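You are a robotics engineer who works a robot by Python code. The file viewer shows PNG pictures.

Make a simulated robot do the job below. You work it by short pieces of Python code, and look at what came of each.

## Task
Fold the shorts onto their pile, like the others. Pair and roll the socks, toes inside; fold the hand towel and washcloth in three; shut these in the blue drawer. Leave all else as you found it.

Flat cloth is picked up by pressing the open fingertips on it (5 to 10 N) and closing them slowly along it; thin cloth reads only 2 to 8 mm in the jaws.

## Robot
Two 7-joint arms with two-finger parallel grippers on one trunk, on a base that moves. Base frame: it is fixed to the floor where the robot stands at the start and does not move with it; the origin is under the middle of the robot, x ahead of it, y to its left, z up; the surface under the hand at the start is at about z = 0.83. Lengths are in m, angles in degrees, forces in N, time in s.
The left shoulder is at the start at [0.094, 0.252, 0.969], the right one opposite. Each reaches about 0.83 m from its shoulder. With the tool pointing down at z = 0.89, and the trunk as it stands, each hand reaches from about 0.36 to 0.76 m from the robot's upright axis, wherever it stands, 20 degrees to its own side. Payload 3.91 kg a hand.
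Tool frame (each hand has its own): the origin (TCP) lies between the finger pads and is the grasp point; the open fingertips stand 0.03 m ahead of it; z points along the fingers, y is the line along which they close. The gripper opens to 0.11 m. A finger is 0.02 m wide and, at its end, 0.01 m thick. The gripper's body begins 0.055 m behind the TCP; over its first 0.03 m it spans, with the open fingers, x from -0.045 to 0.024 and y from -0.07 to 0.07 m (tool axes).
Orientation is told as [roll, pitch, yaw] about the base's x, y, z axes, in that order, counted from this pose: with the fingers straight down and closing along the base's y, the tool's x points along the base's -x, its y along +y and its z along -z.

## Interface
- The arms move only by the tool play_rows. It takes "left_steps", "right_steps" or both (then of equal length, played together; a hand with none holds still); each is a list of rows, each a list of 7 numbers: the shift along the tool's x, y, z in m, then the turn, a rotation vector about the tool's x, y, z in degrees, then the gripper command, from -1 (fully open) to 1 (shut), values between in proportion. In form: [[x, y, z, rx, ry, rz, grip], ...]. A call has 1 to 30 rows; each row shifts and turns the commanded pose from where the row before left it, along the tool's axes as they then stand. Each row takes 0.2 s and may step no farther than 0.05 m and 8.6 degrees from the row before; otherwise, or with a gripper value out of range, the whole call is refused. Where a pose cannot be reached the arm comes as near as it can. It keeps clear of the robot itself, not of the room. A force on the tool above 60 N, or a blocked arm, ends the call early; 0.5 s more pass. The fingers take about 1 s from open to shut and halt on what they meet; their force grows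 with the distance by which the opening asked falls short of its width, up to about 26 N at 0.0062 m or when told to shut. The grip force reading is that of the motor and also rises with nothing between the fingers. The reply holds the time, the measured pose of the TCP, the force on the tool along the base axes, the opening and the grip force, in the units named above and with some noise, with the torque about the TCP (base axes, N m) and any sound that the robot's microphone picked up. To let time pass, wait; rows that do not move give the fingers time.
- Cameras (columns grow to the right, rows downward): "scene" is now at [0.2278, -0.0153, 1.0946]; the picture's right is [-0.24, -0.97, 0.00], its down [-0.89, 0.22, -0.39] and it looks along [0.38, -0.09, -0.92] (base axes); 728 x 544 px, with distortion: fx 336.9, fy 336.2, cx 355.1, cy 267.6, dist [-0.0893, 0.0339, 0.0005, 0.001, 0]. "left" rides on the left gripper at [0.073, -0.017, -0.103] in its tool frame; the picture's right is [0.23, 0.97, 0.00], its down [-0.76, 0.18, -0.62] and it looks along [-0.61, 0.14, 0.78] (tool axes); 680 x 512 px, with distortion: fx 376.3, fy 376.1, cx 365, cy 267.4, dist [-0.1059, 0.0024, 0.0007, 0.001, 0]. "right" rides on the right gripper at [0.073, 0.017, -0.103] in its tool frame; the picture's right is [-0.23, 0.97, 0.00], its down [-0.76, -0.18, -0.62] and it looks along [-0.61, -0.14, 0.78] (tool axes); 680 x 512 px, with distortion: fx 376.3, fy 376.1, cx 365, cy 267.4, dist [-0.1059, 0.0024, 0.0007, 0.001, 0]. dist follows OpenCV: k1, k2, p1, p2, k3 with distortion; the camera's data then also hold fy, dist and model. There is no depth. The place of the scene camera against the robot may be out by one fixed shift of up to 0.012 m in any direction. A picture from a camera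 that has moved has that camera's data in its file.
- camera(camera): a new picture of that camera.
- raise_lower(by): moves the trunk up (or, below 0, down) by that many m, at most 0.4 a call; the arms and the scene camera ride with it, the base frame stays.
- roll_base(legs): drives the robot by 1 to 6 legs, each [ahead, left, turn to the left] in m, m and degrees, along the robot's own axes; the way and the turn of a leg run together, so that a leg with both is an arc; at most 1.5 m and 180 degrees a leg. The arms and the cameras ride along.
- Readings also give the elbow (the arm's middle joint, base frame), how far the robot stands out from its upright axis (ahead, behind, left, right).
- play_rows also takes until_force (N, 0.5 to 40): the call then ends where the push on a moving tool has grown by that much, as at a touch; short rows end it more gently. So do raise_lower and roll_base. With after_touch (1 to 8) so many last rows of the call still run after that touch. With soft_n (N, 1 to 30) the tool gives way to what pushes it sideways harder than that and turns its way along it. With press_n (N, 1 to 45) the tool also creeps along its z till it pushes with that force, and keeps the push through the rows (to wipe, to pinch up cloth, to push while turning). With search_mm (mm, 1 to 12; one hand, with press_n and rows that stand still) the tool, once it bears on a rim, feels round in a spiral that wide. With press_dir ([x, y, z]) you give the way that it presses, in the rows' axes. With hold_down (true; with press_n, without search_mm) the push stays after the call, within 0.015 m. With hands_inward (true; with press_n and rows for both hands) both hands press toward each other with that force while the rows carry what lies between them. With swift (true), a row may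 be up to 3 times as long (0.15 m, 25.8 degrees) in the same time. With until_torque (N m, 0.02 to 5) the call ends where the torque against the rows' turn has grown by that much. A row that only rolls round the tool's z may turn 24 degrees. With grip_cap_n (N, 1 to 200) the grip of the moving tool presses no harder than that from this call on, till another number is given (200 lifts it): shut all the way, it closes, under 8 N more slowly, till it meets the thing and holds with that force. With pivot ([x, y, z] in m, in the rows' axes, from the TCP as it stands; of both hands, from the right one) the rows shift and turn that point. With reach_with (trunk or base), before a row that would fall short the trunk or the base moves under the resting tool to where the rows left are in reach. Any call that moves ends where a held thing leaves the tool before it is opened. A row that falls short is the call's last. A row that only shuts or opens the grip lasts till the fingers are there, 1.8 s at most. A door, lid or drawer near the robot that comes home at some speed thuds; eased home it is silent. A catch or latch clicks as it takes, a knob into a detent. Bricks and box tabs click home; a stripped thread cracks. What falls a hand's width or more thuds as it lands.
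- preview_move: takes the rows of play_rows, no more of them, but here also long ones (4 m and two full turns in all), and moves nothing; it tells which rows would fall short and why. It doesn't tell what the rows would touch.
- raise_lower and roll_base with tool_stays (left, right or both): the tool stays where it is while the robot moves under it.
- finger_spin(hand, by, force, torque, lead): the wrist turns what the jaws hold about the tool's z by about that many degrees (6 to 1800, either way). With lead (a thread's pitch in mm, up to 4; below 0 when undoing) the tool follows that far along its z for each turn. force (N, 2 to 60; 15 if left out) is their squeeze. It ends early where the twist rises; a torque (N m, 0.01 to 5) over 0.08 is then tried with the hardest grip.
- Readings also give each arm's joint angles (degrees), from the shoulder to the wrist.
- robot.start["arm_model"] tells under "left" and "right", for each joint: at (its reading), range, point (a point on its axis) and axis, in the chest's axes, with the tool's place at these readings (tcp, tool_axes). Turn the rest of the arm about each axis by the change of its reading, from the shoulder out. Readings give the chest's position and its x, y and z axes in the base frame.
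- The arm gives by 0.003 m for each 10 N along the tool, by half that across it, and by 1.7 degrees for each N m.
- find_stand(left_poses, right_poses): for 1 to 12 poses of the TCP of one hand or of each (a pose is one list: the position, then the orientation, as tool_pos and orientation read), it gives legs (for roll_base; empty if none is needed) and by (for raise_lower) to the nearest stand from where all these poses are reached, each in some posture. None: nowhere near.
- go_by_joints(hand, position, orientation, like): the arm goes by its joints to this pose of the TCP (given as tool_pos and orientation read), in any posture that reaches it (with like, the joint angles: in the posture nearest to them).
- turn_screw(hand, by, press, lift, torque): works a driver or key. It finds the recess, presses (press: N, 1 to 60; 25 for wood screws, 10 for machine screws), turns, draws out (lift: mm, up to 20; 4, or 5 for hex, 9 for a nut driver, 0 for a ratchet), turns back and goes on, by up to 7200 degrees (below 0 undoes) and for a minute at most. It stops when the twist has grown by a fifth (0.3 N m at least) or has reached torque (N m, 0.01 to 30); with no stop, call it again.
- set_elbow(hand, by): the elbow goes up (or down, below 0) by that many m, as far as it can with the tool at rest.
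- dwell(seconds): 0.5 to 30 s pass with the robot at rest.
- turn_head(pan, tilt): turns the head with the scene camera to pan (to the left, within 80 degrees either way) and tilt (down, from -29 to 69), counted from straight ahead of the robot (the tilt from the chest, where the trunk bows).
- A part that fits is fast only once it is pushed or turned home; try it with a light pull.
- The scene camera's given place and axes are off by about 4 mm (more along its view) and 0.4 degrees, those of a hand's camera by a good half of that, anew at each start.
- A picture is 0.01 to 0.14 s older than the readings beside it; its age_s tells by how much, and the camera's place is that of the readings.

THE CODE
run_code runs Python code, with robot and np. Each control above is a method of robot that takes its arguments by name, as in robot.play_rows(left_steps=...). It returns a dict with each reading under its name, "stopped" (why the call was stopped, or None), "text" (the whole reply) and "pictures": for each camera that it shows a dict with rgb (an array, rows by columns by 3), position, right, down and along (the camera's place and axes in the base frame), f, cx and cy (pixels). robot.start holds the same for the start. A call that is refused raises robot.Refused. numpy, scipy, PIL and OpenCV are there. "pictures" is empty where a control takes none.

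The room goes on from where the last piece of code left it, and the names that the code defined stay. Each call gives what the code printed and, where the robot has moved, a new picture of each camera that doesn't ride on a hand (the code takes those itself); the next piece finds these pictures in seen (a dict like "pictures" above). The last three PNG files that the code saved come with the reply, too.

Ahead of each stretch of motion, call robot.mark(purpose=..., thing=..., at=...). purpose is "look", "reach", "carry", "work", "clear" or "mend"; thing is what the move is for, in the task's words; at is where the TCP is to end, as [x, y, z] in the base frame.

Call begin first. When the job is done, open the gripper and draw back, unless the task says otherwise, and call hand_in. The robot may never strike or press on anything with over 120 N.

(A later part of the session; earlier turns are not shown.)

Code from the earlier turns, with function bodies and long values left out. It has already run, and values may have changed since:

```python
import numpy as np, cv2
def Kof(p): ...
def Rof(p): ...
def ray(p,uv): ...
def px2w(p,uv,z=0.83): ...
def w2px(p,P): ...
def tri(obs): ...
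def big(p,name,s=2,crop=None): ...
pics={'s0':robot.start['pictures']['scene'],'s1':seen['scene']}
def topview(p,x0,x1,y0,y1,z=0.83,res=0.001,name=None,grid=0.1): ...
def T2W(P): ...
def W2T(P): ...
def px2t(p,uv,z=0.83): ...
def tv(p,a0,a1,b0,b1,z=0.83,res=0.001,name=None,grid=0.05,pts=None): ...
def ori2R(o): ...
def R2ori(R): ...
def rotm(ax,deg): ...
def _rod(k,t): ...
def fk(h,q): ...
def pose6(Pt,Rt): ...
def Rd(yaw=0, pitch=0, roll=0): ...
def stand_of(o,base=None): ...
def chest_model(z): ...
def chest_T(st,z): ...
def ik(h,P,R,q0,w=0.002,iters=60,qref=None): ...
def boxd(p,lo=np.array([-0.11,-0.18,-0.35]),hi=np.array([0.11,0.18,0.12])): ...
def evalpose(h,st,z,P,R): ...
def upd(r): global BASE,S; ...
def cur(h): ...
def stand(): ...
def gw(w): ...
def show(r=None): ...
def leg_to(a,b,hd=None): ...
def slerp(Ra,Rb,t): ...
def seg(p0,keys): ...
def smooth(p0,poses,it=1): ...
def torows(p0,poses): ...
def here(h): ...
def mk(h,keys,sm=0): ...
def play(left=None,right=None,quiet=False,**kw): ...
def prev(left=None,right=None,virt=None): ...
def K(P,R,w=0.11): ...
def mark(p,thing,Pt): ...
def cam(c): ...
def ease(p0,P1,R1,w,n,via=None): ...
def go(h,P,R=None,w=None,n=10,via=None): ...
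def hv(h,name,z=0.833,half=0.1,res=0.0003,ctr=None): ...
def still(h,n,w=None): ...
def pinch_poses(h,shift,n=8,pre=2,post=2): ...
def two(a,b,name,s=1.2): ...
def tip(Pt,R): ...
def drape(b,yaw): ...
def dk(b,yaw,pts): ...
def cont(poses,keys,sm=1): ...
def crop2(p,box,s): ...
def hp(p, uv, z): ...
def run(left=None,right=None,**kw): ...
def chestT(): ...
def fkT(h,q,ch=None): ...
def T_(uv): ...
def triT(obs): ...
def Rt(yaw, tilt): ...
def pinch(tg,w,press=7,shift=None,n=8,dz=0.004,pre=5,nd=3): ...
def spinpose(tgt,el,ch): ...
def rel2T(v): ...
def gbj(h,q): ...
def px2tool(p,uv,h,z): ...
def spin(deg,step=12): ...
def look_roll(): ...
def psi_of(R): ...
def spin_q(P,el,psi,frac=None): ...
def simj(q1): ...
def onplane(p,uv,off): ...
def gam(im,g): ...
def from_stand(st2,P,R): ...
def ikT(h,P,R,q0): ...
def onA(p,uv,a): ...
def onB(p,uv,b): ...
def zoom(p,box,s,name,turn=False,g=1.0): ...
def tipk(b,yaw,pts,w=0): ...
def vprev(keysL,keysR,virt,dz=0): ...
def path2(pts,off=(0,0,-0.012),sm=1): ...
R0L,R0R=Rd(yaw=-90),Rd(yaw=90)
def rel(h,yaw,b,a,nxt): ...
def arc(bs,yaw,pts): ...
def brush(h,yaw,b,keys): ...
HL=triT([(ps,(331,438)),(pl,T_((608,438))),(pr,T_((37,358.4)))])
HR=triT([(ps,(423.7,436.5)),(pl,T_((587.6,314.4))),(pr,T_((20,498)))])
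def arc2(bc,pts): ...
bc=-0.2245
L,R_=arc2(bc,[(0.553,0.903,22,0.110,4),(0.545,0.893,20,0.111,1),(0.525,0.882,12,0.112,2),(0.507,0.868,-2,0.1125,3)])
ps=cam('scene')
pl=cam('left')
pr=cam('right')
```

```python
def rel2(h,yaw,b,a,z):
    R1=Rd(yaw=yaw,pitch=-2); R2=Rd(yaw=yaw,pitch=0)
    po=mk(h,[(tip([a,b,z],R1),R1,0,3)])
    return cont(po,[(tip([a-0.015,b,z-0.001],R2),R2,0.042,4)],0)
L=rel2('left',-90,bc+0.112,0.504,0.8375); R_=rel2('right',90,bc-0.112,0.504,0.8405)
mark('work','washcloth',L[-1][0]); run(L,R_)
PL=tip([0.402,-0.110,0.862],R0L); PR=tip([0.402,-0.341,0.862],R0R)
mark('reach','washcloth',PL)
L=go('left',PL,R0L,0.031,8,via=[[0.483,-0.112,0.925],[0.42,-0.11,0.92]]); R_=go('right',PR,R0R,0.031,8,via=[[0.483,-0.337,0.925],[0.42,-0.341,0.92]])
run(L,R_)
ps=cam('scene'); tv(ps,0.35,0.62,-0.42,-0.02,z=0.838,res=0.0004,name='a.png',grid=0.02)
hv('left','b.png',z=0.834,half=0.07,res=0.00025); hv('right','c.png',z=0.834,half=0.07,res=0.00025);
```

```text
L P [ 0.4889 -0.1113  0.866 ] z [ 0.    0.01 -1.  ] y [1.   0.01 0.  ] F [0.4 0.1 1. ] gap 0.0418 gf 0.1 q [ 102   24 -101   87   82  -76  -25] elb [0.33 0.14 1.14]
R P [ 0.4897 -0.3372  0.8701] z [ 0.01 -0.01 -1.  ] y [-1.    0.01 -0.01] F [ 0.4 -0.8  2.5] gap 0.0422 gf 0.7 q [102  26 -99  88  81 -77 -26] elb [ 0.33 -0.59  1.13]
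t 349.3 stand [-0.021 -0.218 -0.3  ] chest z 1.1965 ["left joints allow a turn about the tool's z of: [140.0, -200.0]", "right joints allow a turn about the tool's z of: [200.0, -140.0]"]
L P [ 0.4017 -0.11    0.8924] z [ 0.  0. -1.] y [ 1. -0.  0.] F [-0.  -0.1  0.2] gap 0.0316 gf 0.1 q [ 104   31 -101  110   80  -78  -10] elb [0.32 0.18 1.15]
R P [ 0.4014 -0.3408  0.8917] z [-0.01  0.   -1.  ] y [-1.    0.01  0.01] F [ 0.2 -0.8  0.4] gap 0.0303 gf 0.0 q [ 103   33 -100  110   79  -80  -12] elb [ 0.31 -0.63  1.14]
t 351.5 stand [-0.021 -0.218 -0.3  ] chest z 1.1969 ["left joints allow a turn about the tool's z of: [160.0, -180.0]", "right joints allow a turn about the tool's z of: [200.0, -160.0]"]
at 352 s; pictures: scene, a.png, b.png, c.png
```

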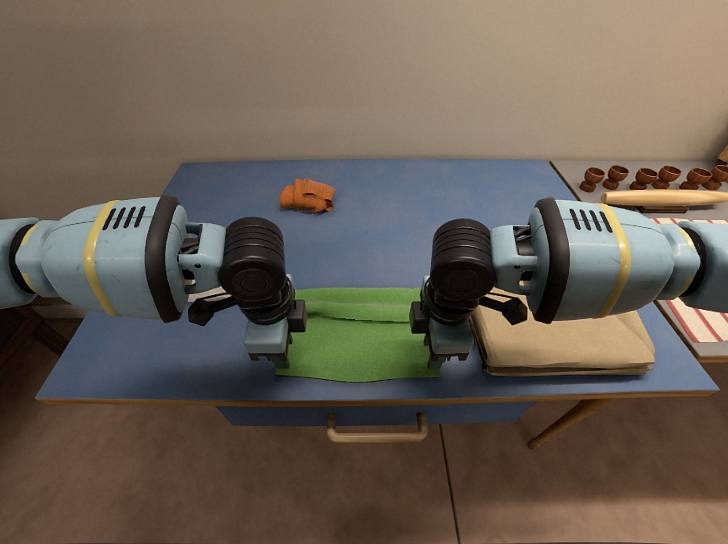

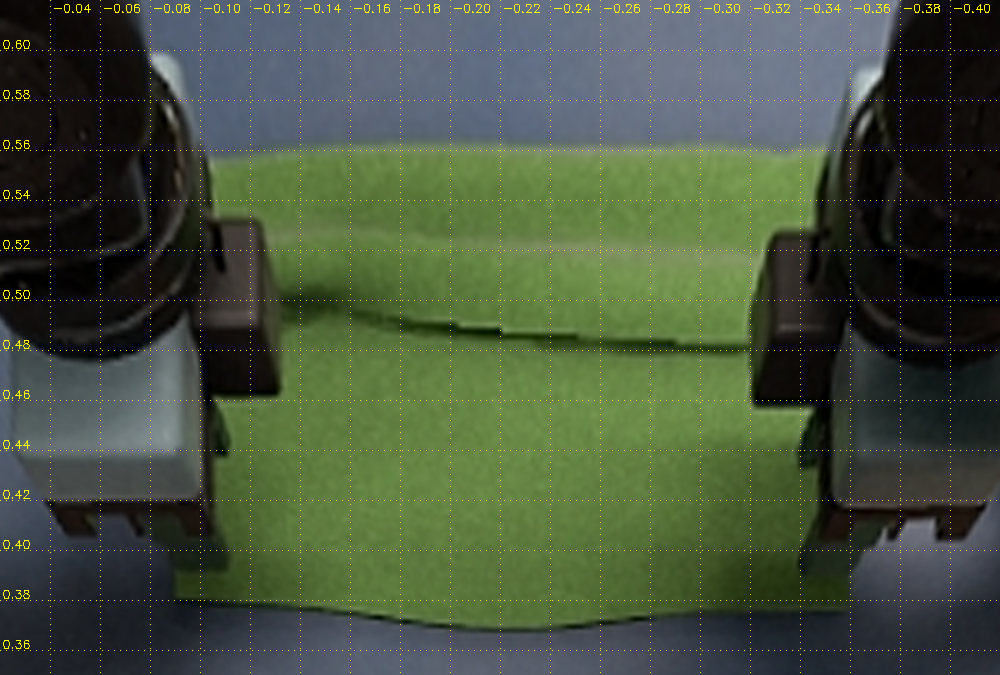

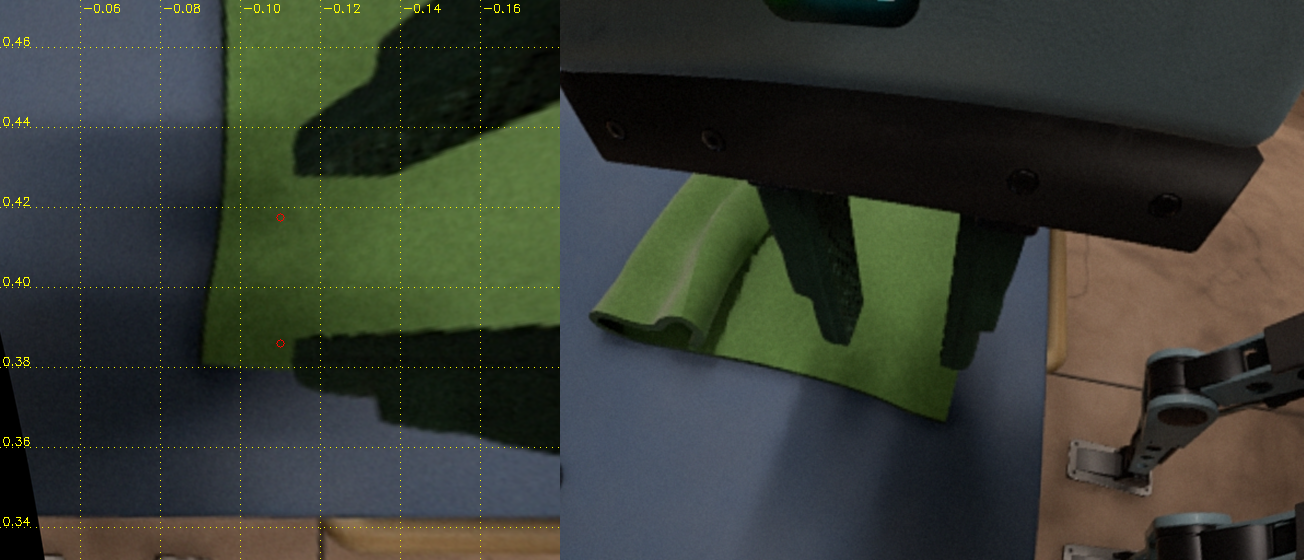

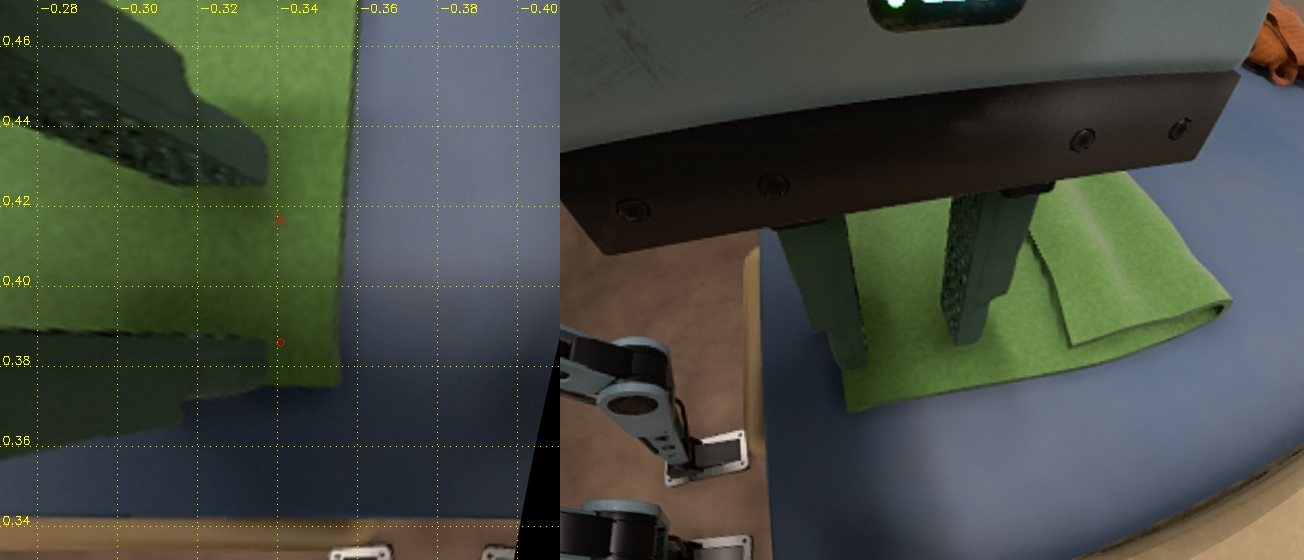

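```python
mark('reach','washcloth',[0.415,-0.111,0.863])
r=pinch({'left':([0.4025,-0.111,0.833],R0L),'right':([0.3975,-0.339,0.836],R0R)},0.031,press=7,shift={'left':[0.012,0,0],'right':[0.012,0,0]},n=7,dz=0.002,pre=4,nd=3)
assert min(r['left_finger_gap'],r['right_finger_gap'])>0.002
bc=(cur('left')[0][1]+cur('right')[0][1])/2; hw=(cur('left')[0][1]-cur('right')[0][1])/2; print(bc,hw)
L,R_=arc2(-0.2255,[(0.42,0.862,6,hw+0.0005,3),(0.447,0.888,0,hw+0.001,2),(0.484,0.888,-12,hw+0.0017,2),(0.510,0.866,-22,hw+0.002,3)])
mark('work','washcloth',L[-1][0])
run(L,R_)
ps=cam('scene'); tv(ps,0.35,0.62,-0.42,-0.02,z=0.842,res=0.0004,name='a.png',grid=0.02)
pl=cam('left'); pr=cam('right')
two({'rgb':(255*(pl['rgb']/255.)**0.7).astype(np.uint8)},{'rgb':(255*(pr['rgb']/255.)**0.7).astype(np.uint8)},'h.png')
```

```text
L P [ 0.4142 -0.112   0.8612] z [-0. -0. -1.] y [ 1.  0. -0.] F [-2.4 -0.6  6.5] gap 0.0041 gf 25.9 q [ 102   30 -103  104   78  -75  -12] elb [0.32 0.17 1.13]
R P [ 0.4081 -0.3387  0.8677] z [ 0.01  0.   -1.  ] y [-1.   -0.01 -0.01] F [-2.6 -0.1  7. ] gap 0.0037 gf 26.1 q [ 100   32 -100  107   76  -77  -13] elb [ 0.31 -0.62  1.13]
t 355.8 stand [-0.021 -0.218 -0.3  ] chest z 1.1967 ["left joints allow a turn about the tool's z of: [160.0, -190.0]", "right joints allow a turn about the tool's z of: [190.0, -160.0]"]
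-0.22537177486626905 0.11334884899868877
L P [ 0.523  -0.1107  0.8911] z [-0.37 -0.   -0.93] y [ 0.93 -0.   -0.37] F [ 0.2 -2.5 -0.4] gap 0.0041 gf 26.6 q [101  12 -95  53 101 -95 -49] elb [0.35 0.07 1.13]
R P [ 0.5229 -0.3413  0.8914] z [-0.38  0.   -0.93] y [-0.93  0.    0.38] F [-0.3  2.1  0.3] gap 0.0037 gf 25.5 q [100  13 -93  53  99 -96 -50] elb [ 0.35 -0.52  1.13]
t 358.3 stand [-0.021 -0.218 -0.3  ] chest z 1.1968 ["left joints allow a turn about the tool's z of: [120.0, -220.0]", "right joints allow a turn about the tool's z of: [220.0, -120.0]"]
at 358 s; pictures: scene, a.png, h.png
```

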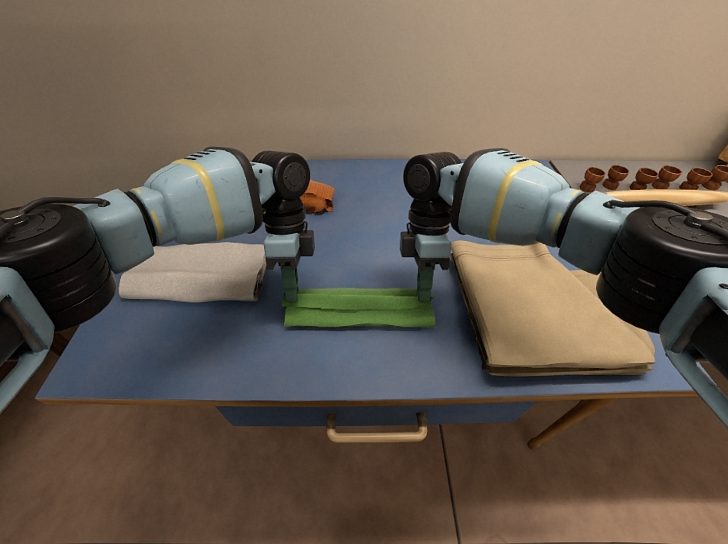

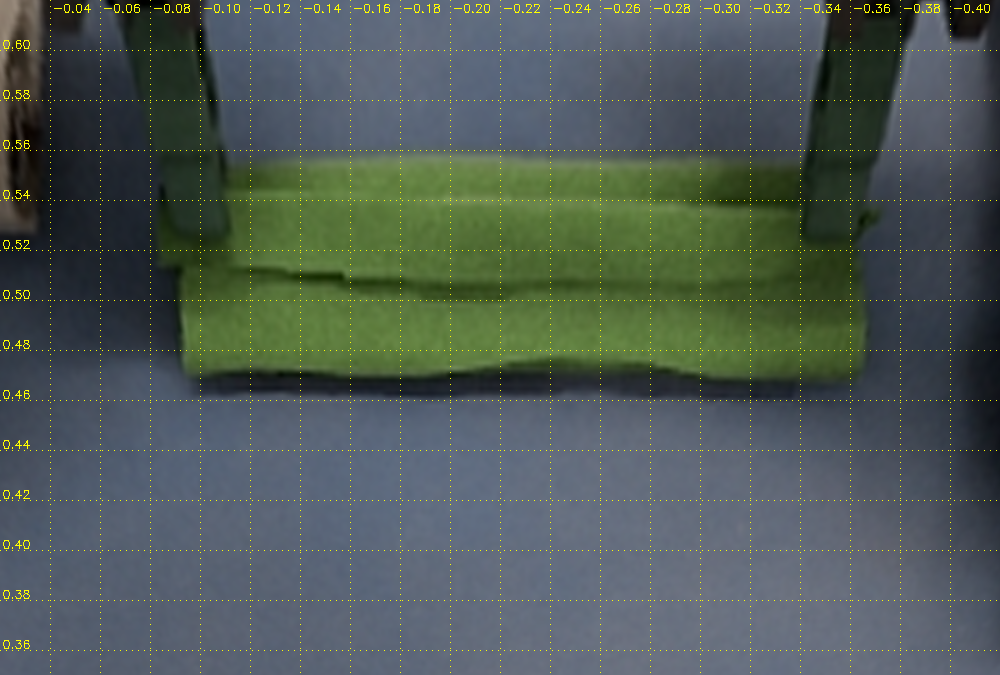

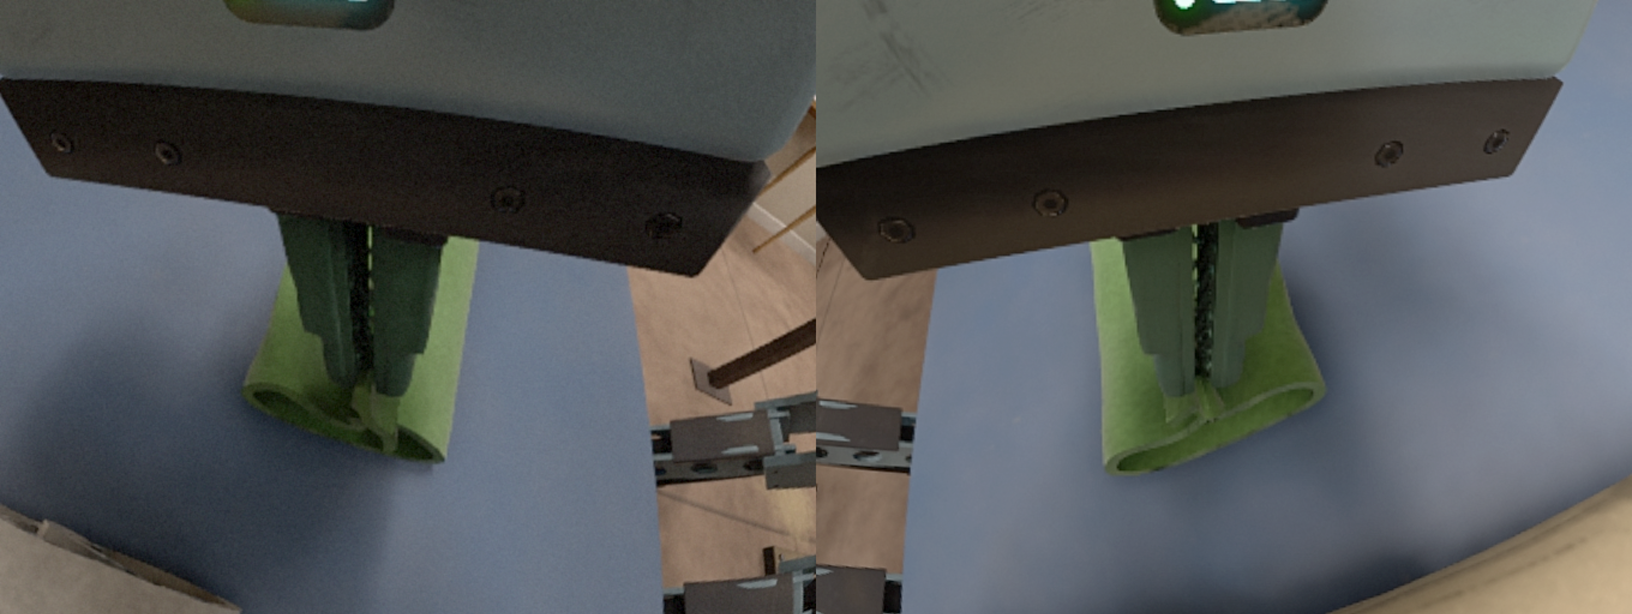

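```python
keys=[(0.512,0.853,-16,0,2),(0.521,0.852,-8,0.02,3),(0.548,0.852,4,0.024,3),(0.578,0.853,14,0.024,3),(0.582,0.885,17,0.03,2),(0.565,0.93,17,0.04,2)]
L=brush('left',-90,-0.1115,keys); R_=brush('right',90,-0.340,[(a,z+0.004,p,w,n) for a,z,p,w,n in keys])
mark('work','washcloth',L[-5][0])
run(L,R_)
ps=cam('scene'); tv(ps,0.35,0.70,-0.42,0.28,z=0.845,res=0.0005,name='a.png',grid=0.02)
pl=cam('left'); pr=cam('right')
two({'rgb':(255*(pl['rgb']/255.)**0.7).astype(np.uint8)},{'rgb':(255*(pr['rgb']/255.)**0.7).astype(np.uint8)},'h.png')
```

```text
L P [ 0.5548 -0.1108  0.9574] z [ 0.29  0.   -0.96] y [0.96 0.   0.29] F [-0.4 -0.1  0.2] gap 0.0394 gf 0.0 q [ 112   25 -101   89   76  -73  -23] elb [0.34 0.15 1.19]
R P [ 0.5558 -0.34    0.9623] z [ 0.29 -0.01 -0.96] y [-0.96 -0.   -0.29] F [-0.1 -0.5  0.2] gap 0.0401 gf 0.0 q [110  27 -97  89  74 -76 -25] elb [ 0.33 -0.59  1.18]
t 362.4 stand [-0.021 -0.218 -0.3  ] chest z 1.1966 ["left joints allow a turn about the tool's z of: [150.0, -200.0]", "right joints allow a turn about the tool's z of: [250.0, -150.0]"]
at 362 s; pictures: scene, a.png, h.png
```

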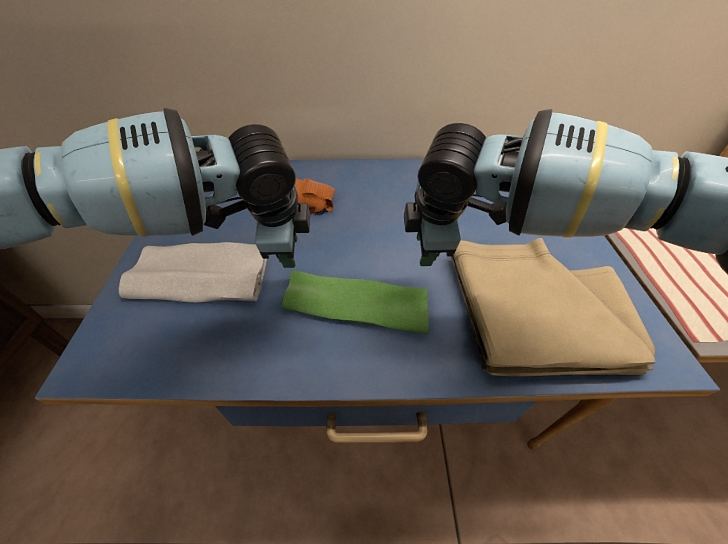

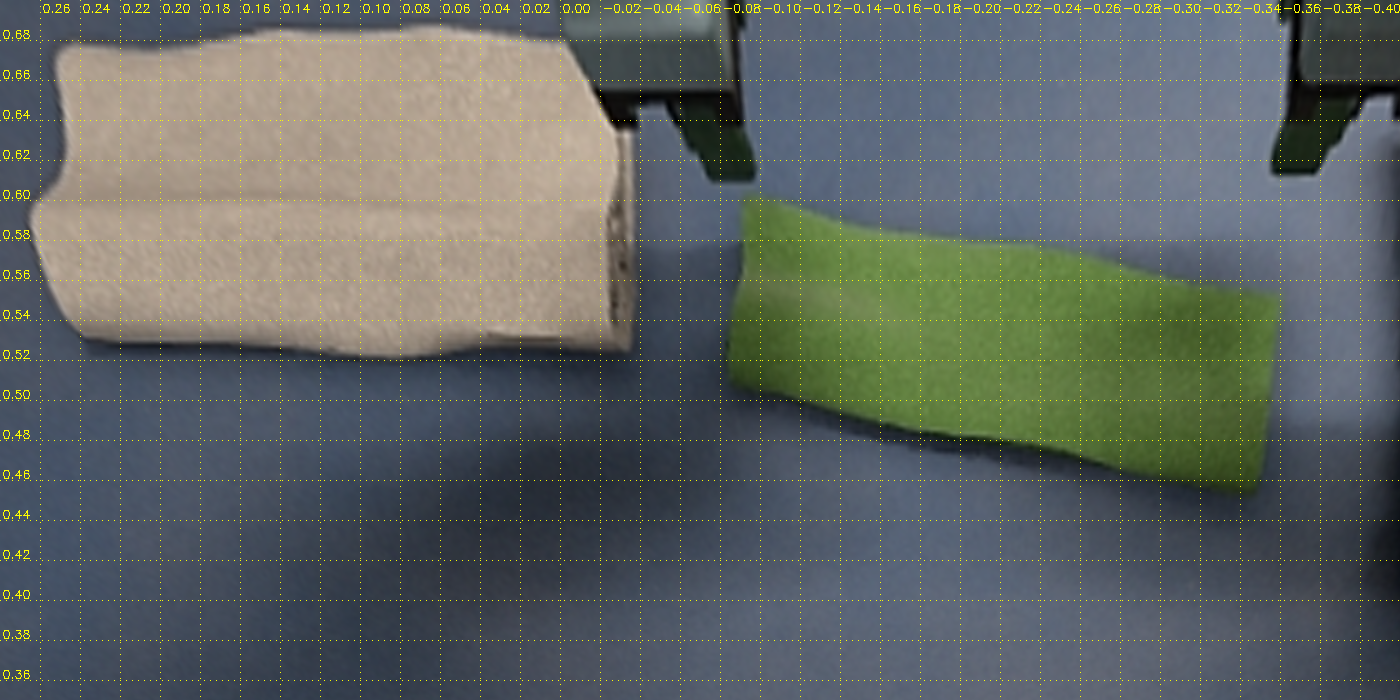

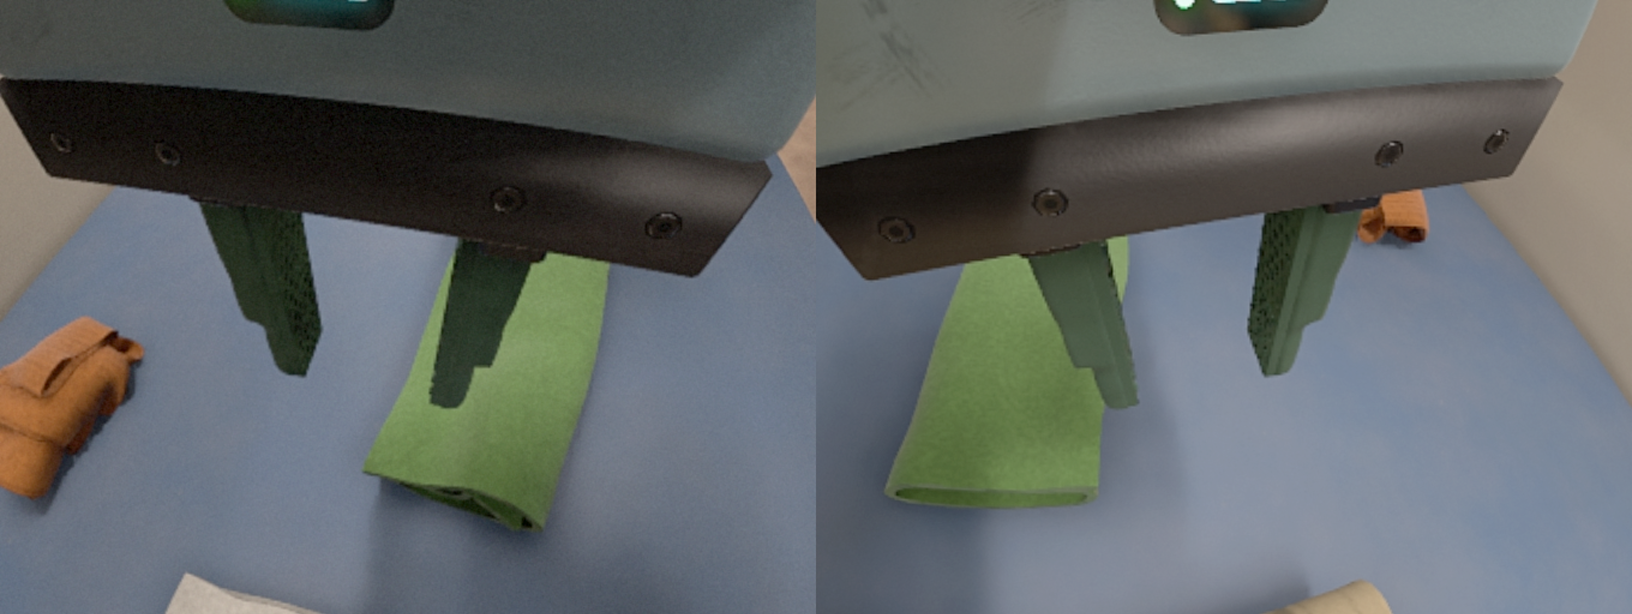

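```python
pics['s15']=ps; pics['l15']=pl; pics['r15']=pr
def fakepic(h,P,R):
    p0=cam(h); P0,R0_=cur(h); q=dict(p0)
    Q=R@R0_.T
    q['position']=T2W(P+Q@(W2T(p0['position'])-P0))
    for k in ('right','down','along'): q[k]=T2W(Q@W2T(p0[k]))
    return q
fl=fakepic('left',np.array([0.523,-0.1107,0.891]),Rd(yaw=-90,pitch=-22)); fr=fakepic('right',np.array([0.523,-0.341,0.891]),Rd(yaw=90,pitch=-22))
for uv in [(712,382),(815,600),(815,450),(815,300),(770,560),(755,245)]: print('L',uv,np.round(px2t(fl,[T_((uv[0]/1.2,uv[1]/1.2))],0.0)[0],2))
for uv in [(0,600),(0,450),(0,300),(0,220)]: print('R',uv,np.round(px2t(fr,[T_((uv[0]/1.2,uv[1]/1.2))],0.0)[0],2))
tv(pics['l14'],0.72,0.93,-0.22,0.02,z=0.86,res=0.0004,name='a.png',grid=0.02)
tv(pics['s12'],0.72,0.93,-0.22,0.02,z=0.86,res=0.0004,name='b.png',grid=0.02)
tv(pics['r14'],0.72,0.93,-0.22,0.02,z=0.86,res=0.0004,name='c.png',grid=0.02);
```

```text
L (712, 382) [-1.08 -1.08  0.  ]
L (815, 600) [-1.68 -0.3  -0.  ]
L (815, 450) [-1.84 -1.    0.  ]
L (815, 300) [-2.54 -2.25  0.  ]
L (770, 560) [-1.27 -0.43  0.  ]
L (755, 245) [-1.92 -2.39  0.  ]
R (0, 600) [-1.12 -0.17  0.  ]
R (0, 450) [-1.26  0.4   0.  ]
R (0, 300) [-1.62  1.33 -0.  ]
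R (0, 220) [-2.03  2.25 -0.  ]
at 362 s; pictures: a.png, b.png, c.png
```

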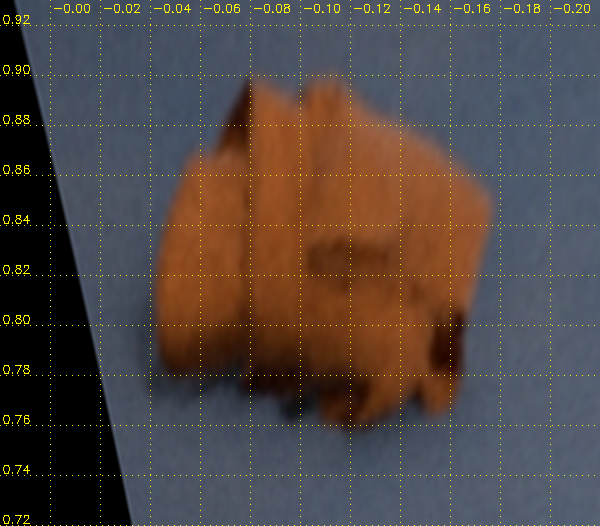

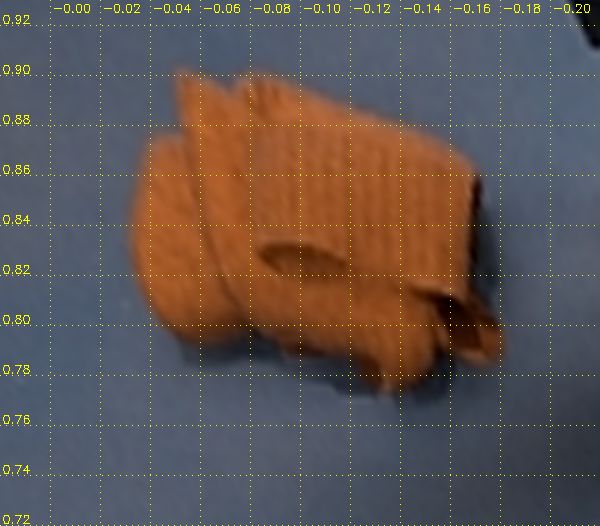

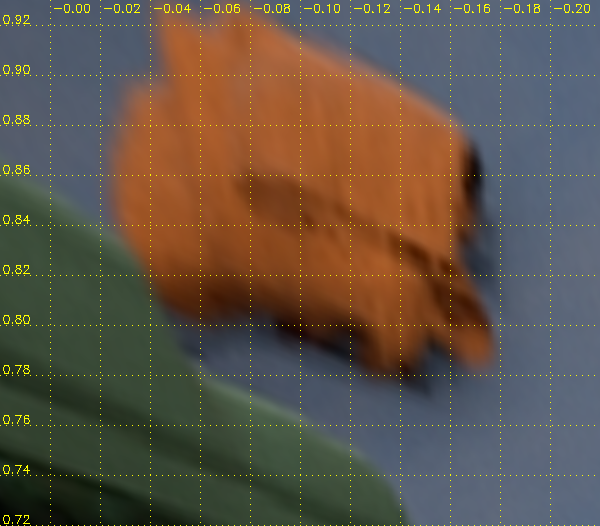

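```python
mark('reach','socks',[0.828,-0.108,0.94])
upd(robot.roll_base(legs=[leg_to(0.19,-0.22,0)])); show()
RS_=Rt(-102,0)
run(go('left',tip([0.830,-0.108,0.905],RS_),RS_,0.11,7,via=[[0.81,-0.11,0.97]]),None)
pl=hv('left','b.png',z=0.86,half=0.1,res=0.00035)
ps=cam('scene'); zoom(ps,(250,230,370,330),8,'a.png',g=0.8)
```

```text
L P [ 0.7682 -0.1051  0.9578] z [ 0.29  0.01 -0.96] y [0.96 0.01 0.29] F [-0.4 -0.   0.3] gap 0.0394 gf 0.1 q [ 112   25 -101   89   76  -73  -23] elb [0.55 0.15 1.19]
R P [ 0.7713 -0.3348  0.9625] z [ 0.29 -0.01 -0.96] y [-0.96 -0.01 -0.29] F [-0.5 -0.8  0.3] gap 0.0401 gf 0.1 q [110  26 -97  89  74 -76 -25] elb [ 0.55 -0.59  1.18]
t 364.7 stand [ 0.193 -0.221  0.6  ] chest z 1.1968 []
L P [ 0.8307 -0.1086  0.9347] z [-0.  0. -1.] y [ 0.98 -0.21 -0.  ] F [-0.2 -0.2  0.2] gap 0.1102 gf 0.0 q [107   8 -96  44  92 -83 -65] elb [0.57 0.05 1.16]
R P [ 0.7718 -0.3348  0.9623] z [ 0.29 -0.01 -0.96] y [-0.96 -0.01 -0.29] F [-0.2 -0.6  0.2] gap 0.0401 gf 0.0 q [110  26 -97  89  74 -76 -25] elb [ 0.55 -0.59  1.18]
t 366.5 stand [ 0.194 -0.221  0.6  ] chest z 1.1967 ["left joints allow a turn about the tool's z of: [100.0, -240.0]"]
at 367 s; pictures: scene, b.png, a.png
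```

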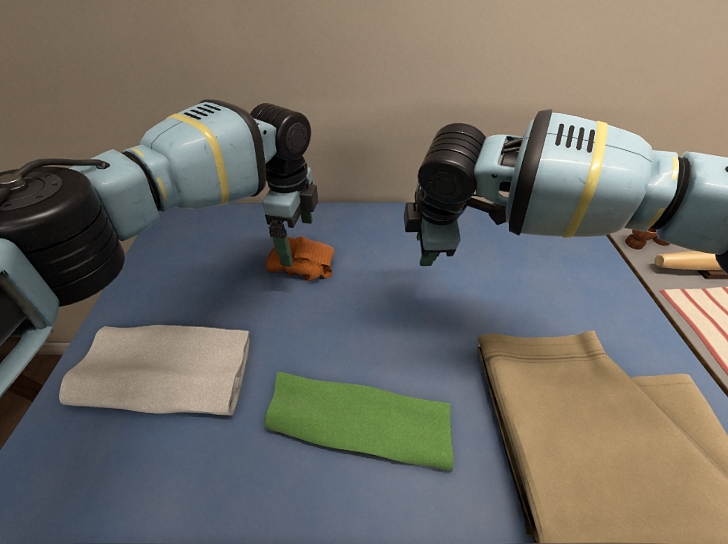

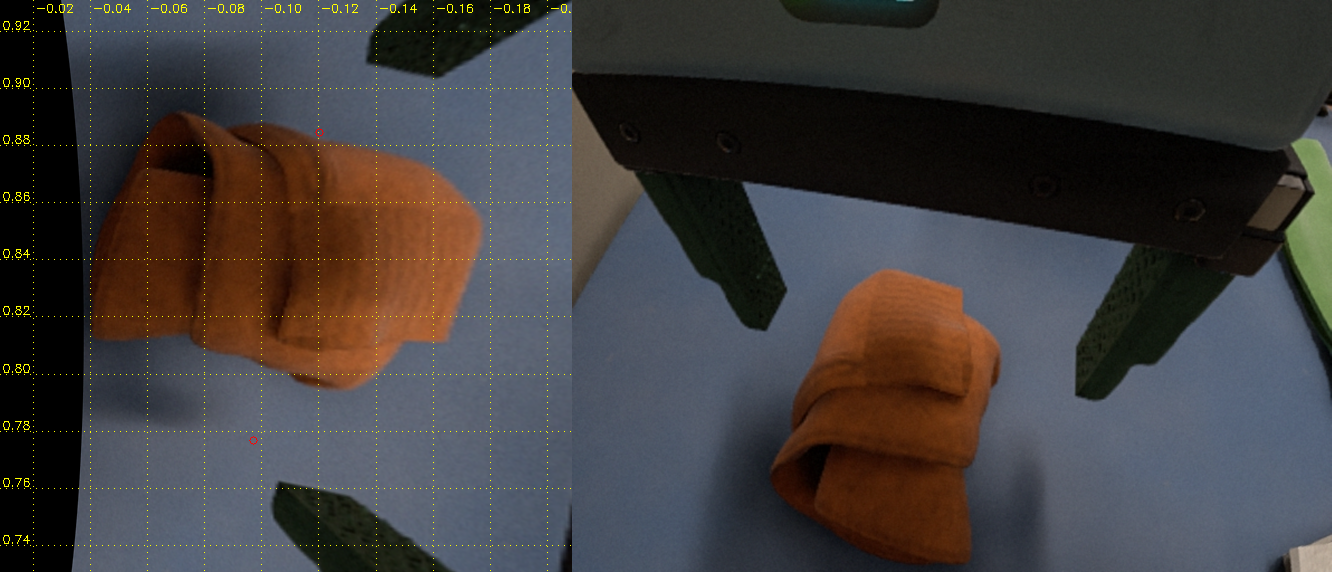

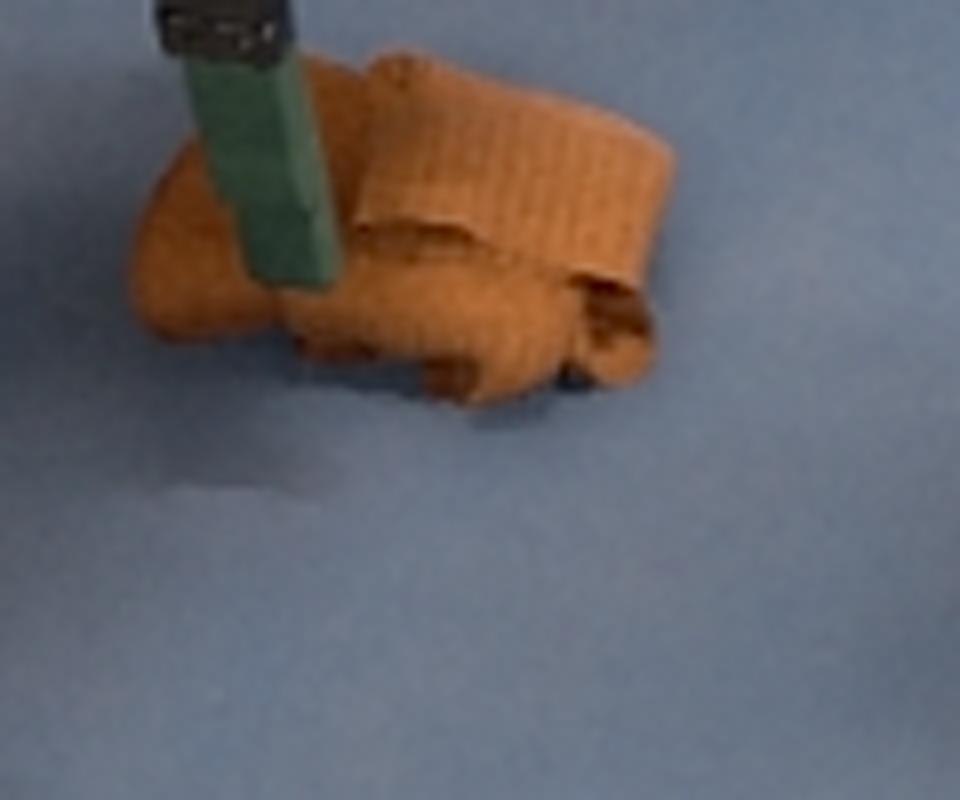

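```python
Pg=tip([0.837,-0.111,0.838],RS_)
mark('reach','socks',Pg)
run(go('left',Pg,RS_,0.11,6),None,quiet=True)
play(mk('left',[(None,None,0.0,6),(None,None,0.0,2)]),None,grip_cap_n=12)
pl=cam('left'); zoom(pl,(100,150,560,512),2.2,'b.png',turn=True,g=0.6)
```

```text
L P [ 0.8369 -0.1113  0.8686] z [ 0. -0. -1.] y [ 0.98 -0.21  0.  ] F [-0.1 -0.2  2.7] gap 0.0211 gf 11.3 q [100   2 -95  33  89 -78 -71] elb [0.56 0.02 1.12]
R P [ 0.7718 -0.3349  0.9623] z [ 0.29 -0.01 -0.96] y [-0.96 -0.01 -0.29] F [ 0.1 -0.6  0.1] gap 0.0401 gf 0.0 q [110  26 -97  89  74 -76 -25] elb [ 0.55 -0.59  1.18]
t 374.6 stand [ 0.194 -0.221  0.6  ] chest z 1.1966 ["left joints allow a turn about the tool's z of: [100.0, -240.0]"]
at 375 s; pictures: scene, b.png
```

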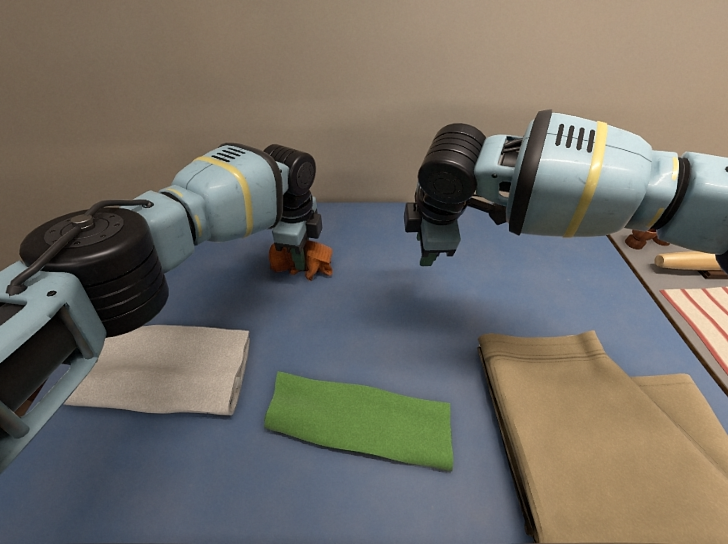

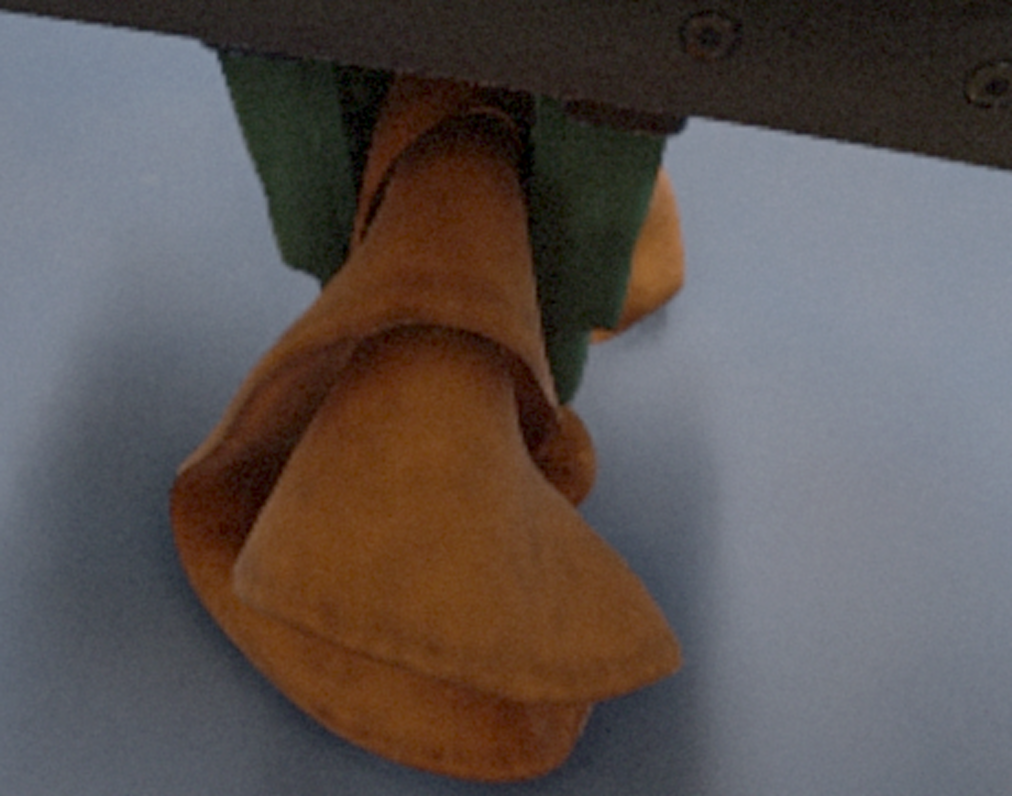

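```python
RH=Rd(yaw=-90,pitch=5)
PH=np.array([0.745,-0.06,0.99])
mark('carry','socks',PH)
run(go('left',PH,RH,None,8,via=[[0.83,-0.108,0.97]]),None)
pl=cam('left'); zoom(pl,(100,150,560,512),2.2,'b.png',turn=True,g=0.6)
for sa,sb in [(-0.2,-0.15),(-0.25,-0.15),(-0.3,-0.15),(-0.25,-0.05)]:
    for p1 in (45,20):
        ks=[(np.array([0.26,-0.256,0.79]),Rd(yaw=90,pitch=45))]+[(np.array([a,-0.256,0.742]),Rd(yaw=90,pitch=45+(p1-45)*i/6)) for i,a in enumerate(np.linspace(0.305,0.005,7))]
        print(sa,sb,p1,vprev(None,ks,(sa,sb,0))[:230])
```

```text
L P [ 0.7444 -0.0589  0.9892] z [ 0.09 -0.   -1.  ] y [ 1.   -0.    0.09] F [-0.3 -0.2 -0.3] gap 0.0197 gf 10.6 q [114  31 -97  89  89 -82 -33] elb [0.53 0.18 1.2 ]
R P [ 0.7718 -0.3348  0.9624] z [ 0.29 -0.01 -0.96] y [-0.96 -0.01 -0.29] F [-0.3 -0.7  0.1] gap 0.0401 gf 0.1 q [110  27 -97  89  74 -76 -25] elb [ 0.55 -0.59  1.18]
t 377.3 stand [ 0.194 -0.221  0.6  ] chest z 1.1967 ["left joints allow a turn about the tool's z of: [140.0, -200.0]"]
-0.2 -0.15 45 every row is in reach
-0.2 -0.15 20 every row is in reach
-0.25 -0.15 45 every row is in reach
-0.25 -0.15 20 every row is in reach
-0.3 -0.15 45 every row is in reach
-0.3 -0.15 20 every row is in reach
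-0.25 -0.05 45 every row is in reach
-0.25 -0.05 20 every row is in reach
at 377 s; pictures: scene, b.png
```

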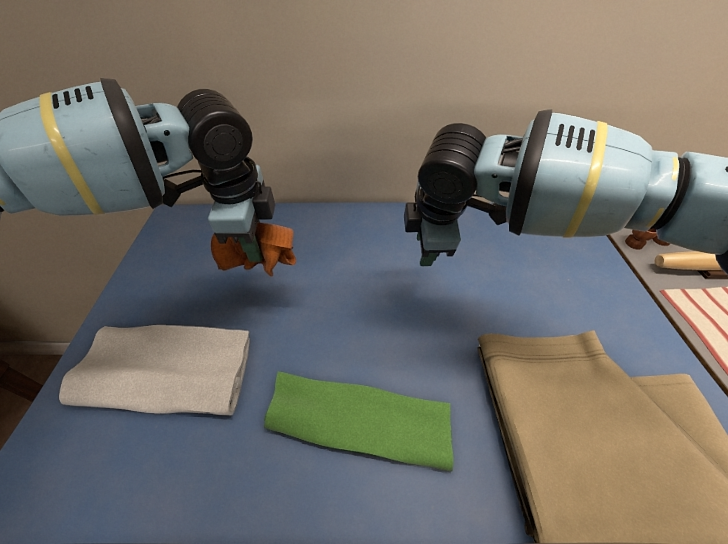

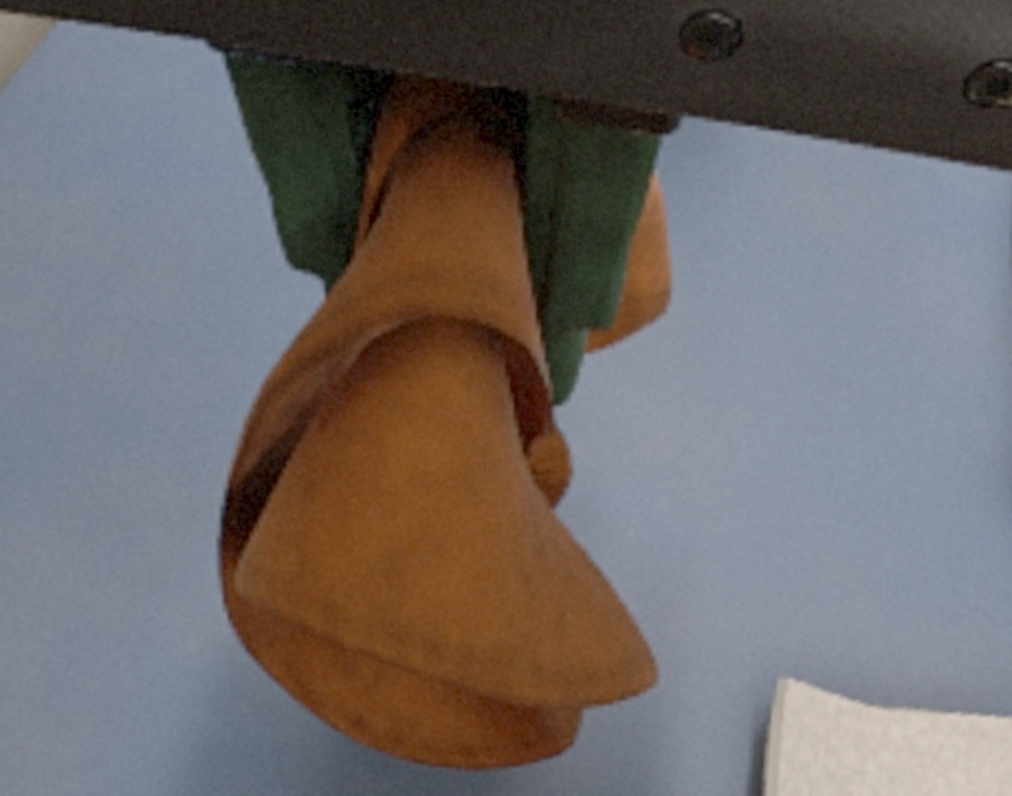

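```python
mark('reach','blue drawer',[0.275,-0.256,0.768])
upd(robot.roll_base(legs=[leg_to(-0.22,-0.18,0)])); show()
RD=Rd(yaw=90,pitch=52)
HB=np.array([0.311,-0.256,0.738])
Ppre=HB-RD[:,2]*0.055
run(None,go('right',Ppre,RD,0.05,11,via=[[0.22,-0.265,0.90]]))
pr=cam('right'); ps=cam('scene')
q=[HB+[0,d,0] for d in (-0.06,-0.03,0,0.03,0.06)]
im=pr['rgb'].copy()
for uv in w2px(pr,T2W(np.array(q))): cv2.circle(im,(int(uv[0]),int(uv[1])),3,(255,0,0),1)
zoom({'rgb':im},(0,0,680,512),1.6,'b.png',turn=True,g=0.7)
```

```text
L P [ 0.337  -0.0252  0.9892] z [ 0.09 -0.   -1.  ] y [ 1.   -0.02  0.09] F [ 0.  -0.2 -0.4] gap 0.0197 gf 10.5 q [114  31 -97  88  89 -82 -33] elb [0.13 0.22 1.2 ]
R P [ 0.3594 -0.301   0.9619] z [ 0.29 -0.01 -0.96] y [-0.96  0.   -0.29] F [-0.6 -0.8  0.6] gap 0.0401 gf 0.2 q [110  26 -97  89  74 -76 -25] elb [ 0.13 -0.55  1.18]
t 380.6 stand [-0.22  -0.181 -0.4  ] chest z 1.1967 []
L P [ 0.3366 -0.0251  0.9895] z [ 0.09 -0.   -1.  ] y [ 1.   -0.02  0.09] F [ 0.  -0.2 -0.1] gap 0.0197 gf 10.7 q [114  31 -97  88  89 -82 -33] elb [0.13 0.22 1.2 ]
R P [ 0.2674 -0.2558  0.7726] z [ 0.79  0.   -0.62] y [-0.62  0.   -0.79] F [-0.4 -0.7  0.3] gap 0.0493 gf 0.0 q [  86   20 -117  101    3  -76   24] elb [ 0.11 -0.52  1.04]
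t 383.2 stand [-0.22  -0.181 -0.4  ] chest z 1.1967 ["right joints allow a turn about the tool's z of: [230.0, -220.0]"]
at 383 s; pictures: scene, b.png
```

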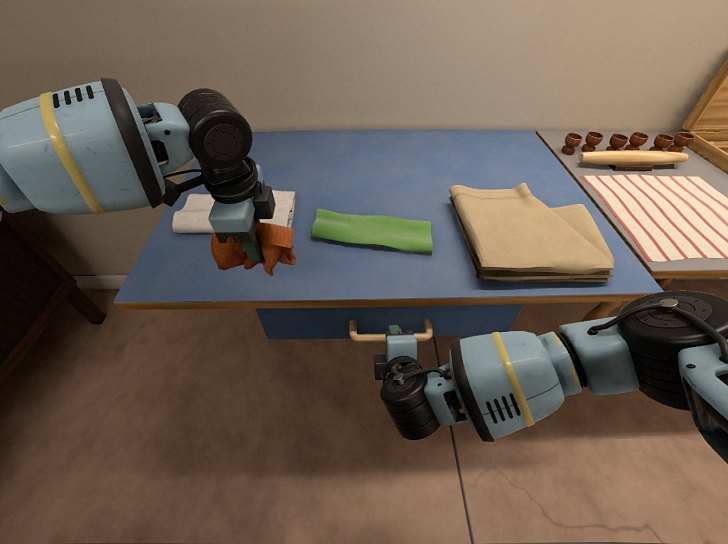

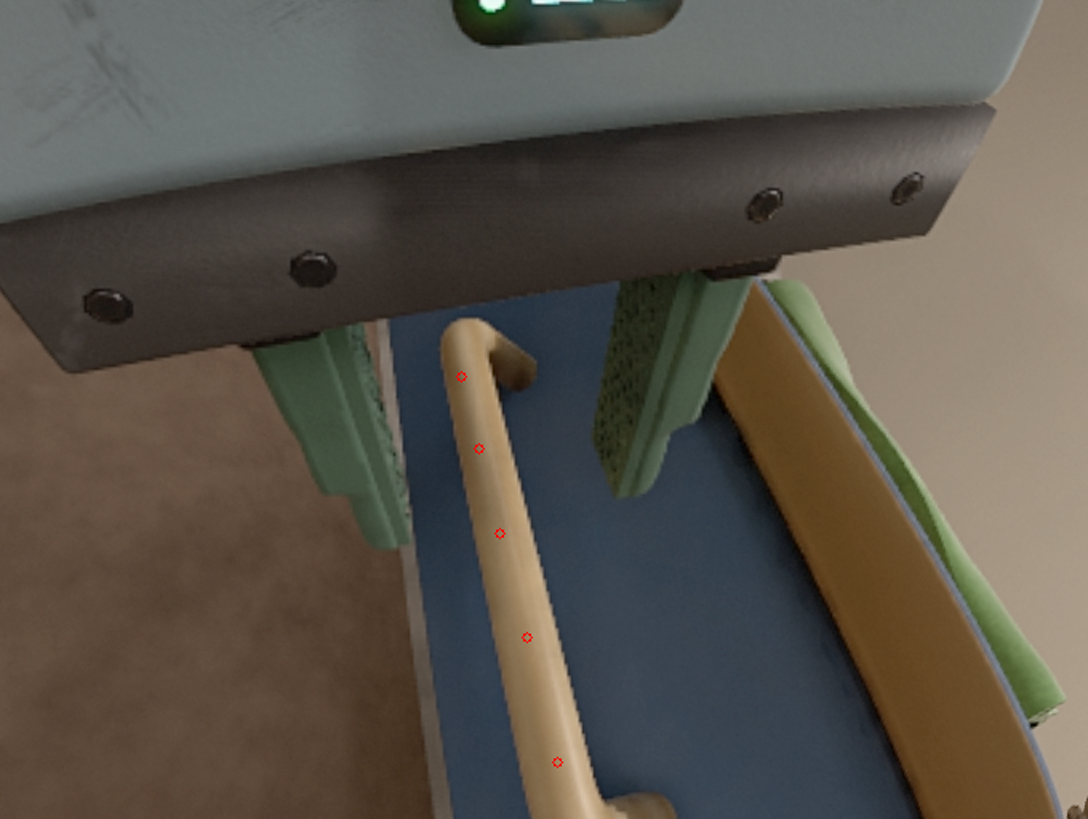

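```python
HB2=HB+np.array([0.616,0,0.788])*0.002
Pg=HB2-RD[:,2]*0.005
mark('reach','blue drawer',Pg)
run(None,go('right',Pg,RD,0.04,4),quiet=True)
play(None,mk('right',[(None,None,0.0,1)]),grip_cap_n=200)
P,R=cur('right')
mark('work','blue drawer',P+[-0.12,0,0])
r=play(None,go('right',P+[-0.12,0,0],None,None,8),soft_n=8)
ps=cam('scene')
```

```text
L P [ 0.3366 -0.0253  0.9896] z [ 0.09 -0.   -1.  ] y [ 1.   -0.02  0.09] F [-0.1 -0.2 -0.3] gap 0.0197 gf 10.6 q [114  31 -97  88  89 -82 -33] elb [0.13 0.22 1.2 ]
R P [ 0.3071 -0.2561  0.7405] z [ 0.78  0.   -0.62] y [-0.62  0.01 -0.78] F [-2.9 -0.8  0.1] gap 0.016 gf 26.2 q [  84   18 -116   88    3  -67   24] elb [ 0.11 -0.51  1.03]
t 385.2 stand [-0.22  -0.181 -0.4  ] chest z 1.1965 ["right joints allow a turn about the tool's z of: [230.0, -220.0]"]
L P [ 0.3377 -0.0253  0.9887] z [ 0.09 -0.   -1.  ] y [ 1.   -0.02  0.09] F [-0.1 -0.3 -0.4] gap 0.0197 gf 10.8 q [114  31 -97  88  89 -82 -33] elb [0.13 0.22 1.2 ]
R P [ 0.1992 -0.258   0.7441] z [ 0.8  -0.01 -0.6 ] y [-0.6   0.02 -0.8 ] F [15.5 -1.2  3.3] gap 0.0156 gf 25.7 q [  77   22 -117  106   -7  -85   27] elb [ 0.08 -0.53  1.  ]
t 387.2 stand [-0.22  -0.181 -0.4  ] chest z 1.1969 ["right joints allow a turn about the tool's z of: [220.0, -230.0]"]
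at 387 s; pictures: scene
```

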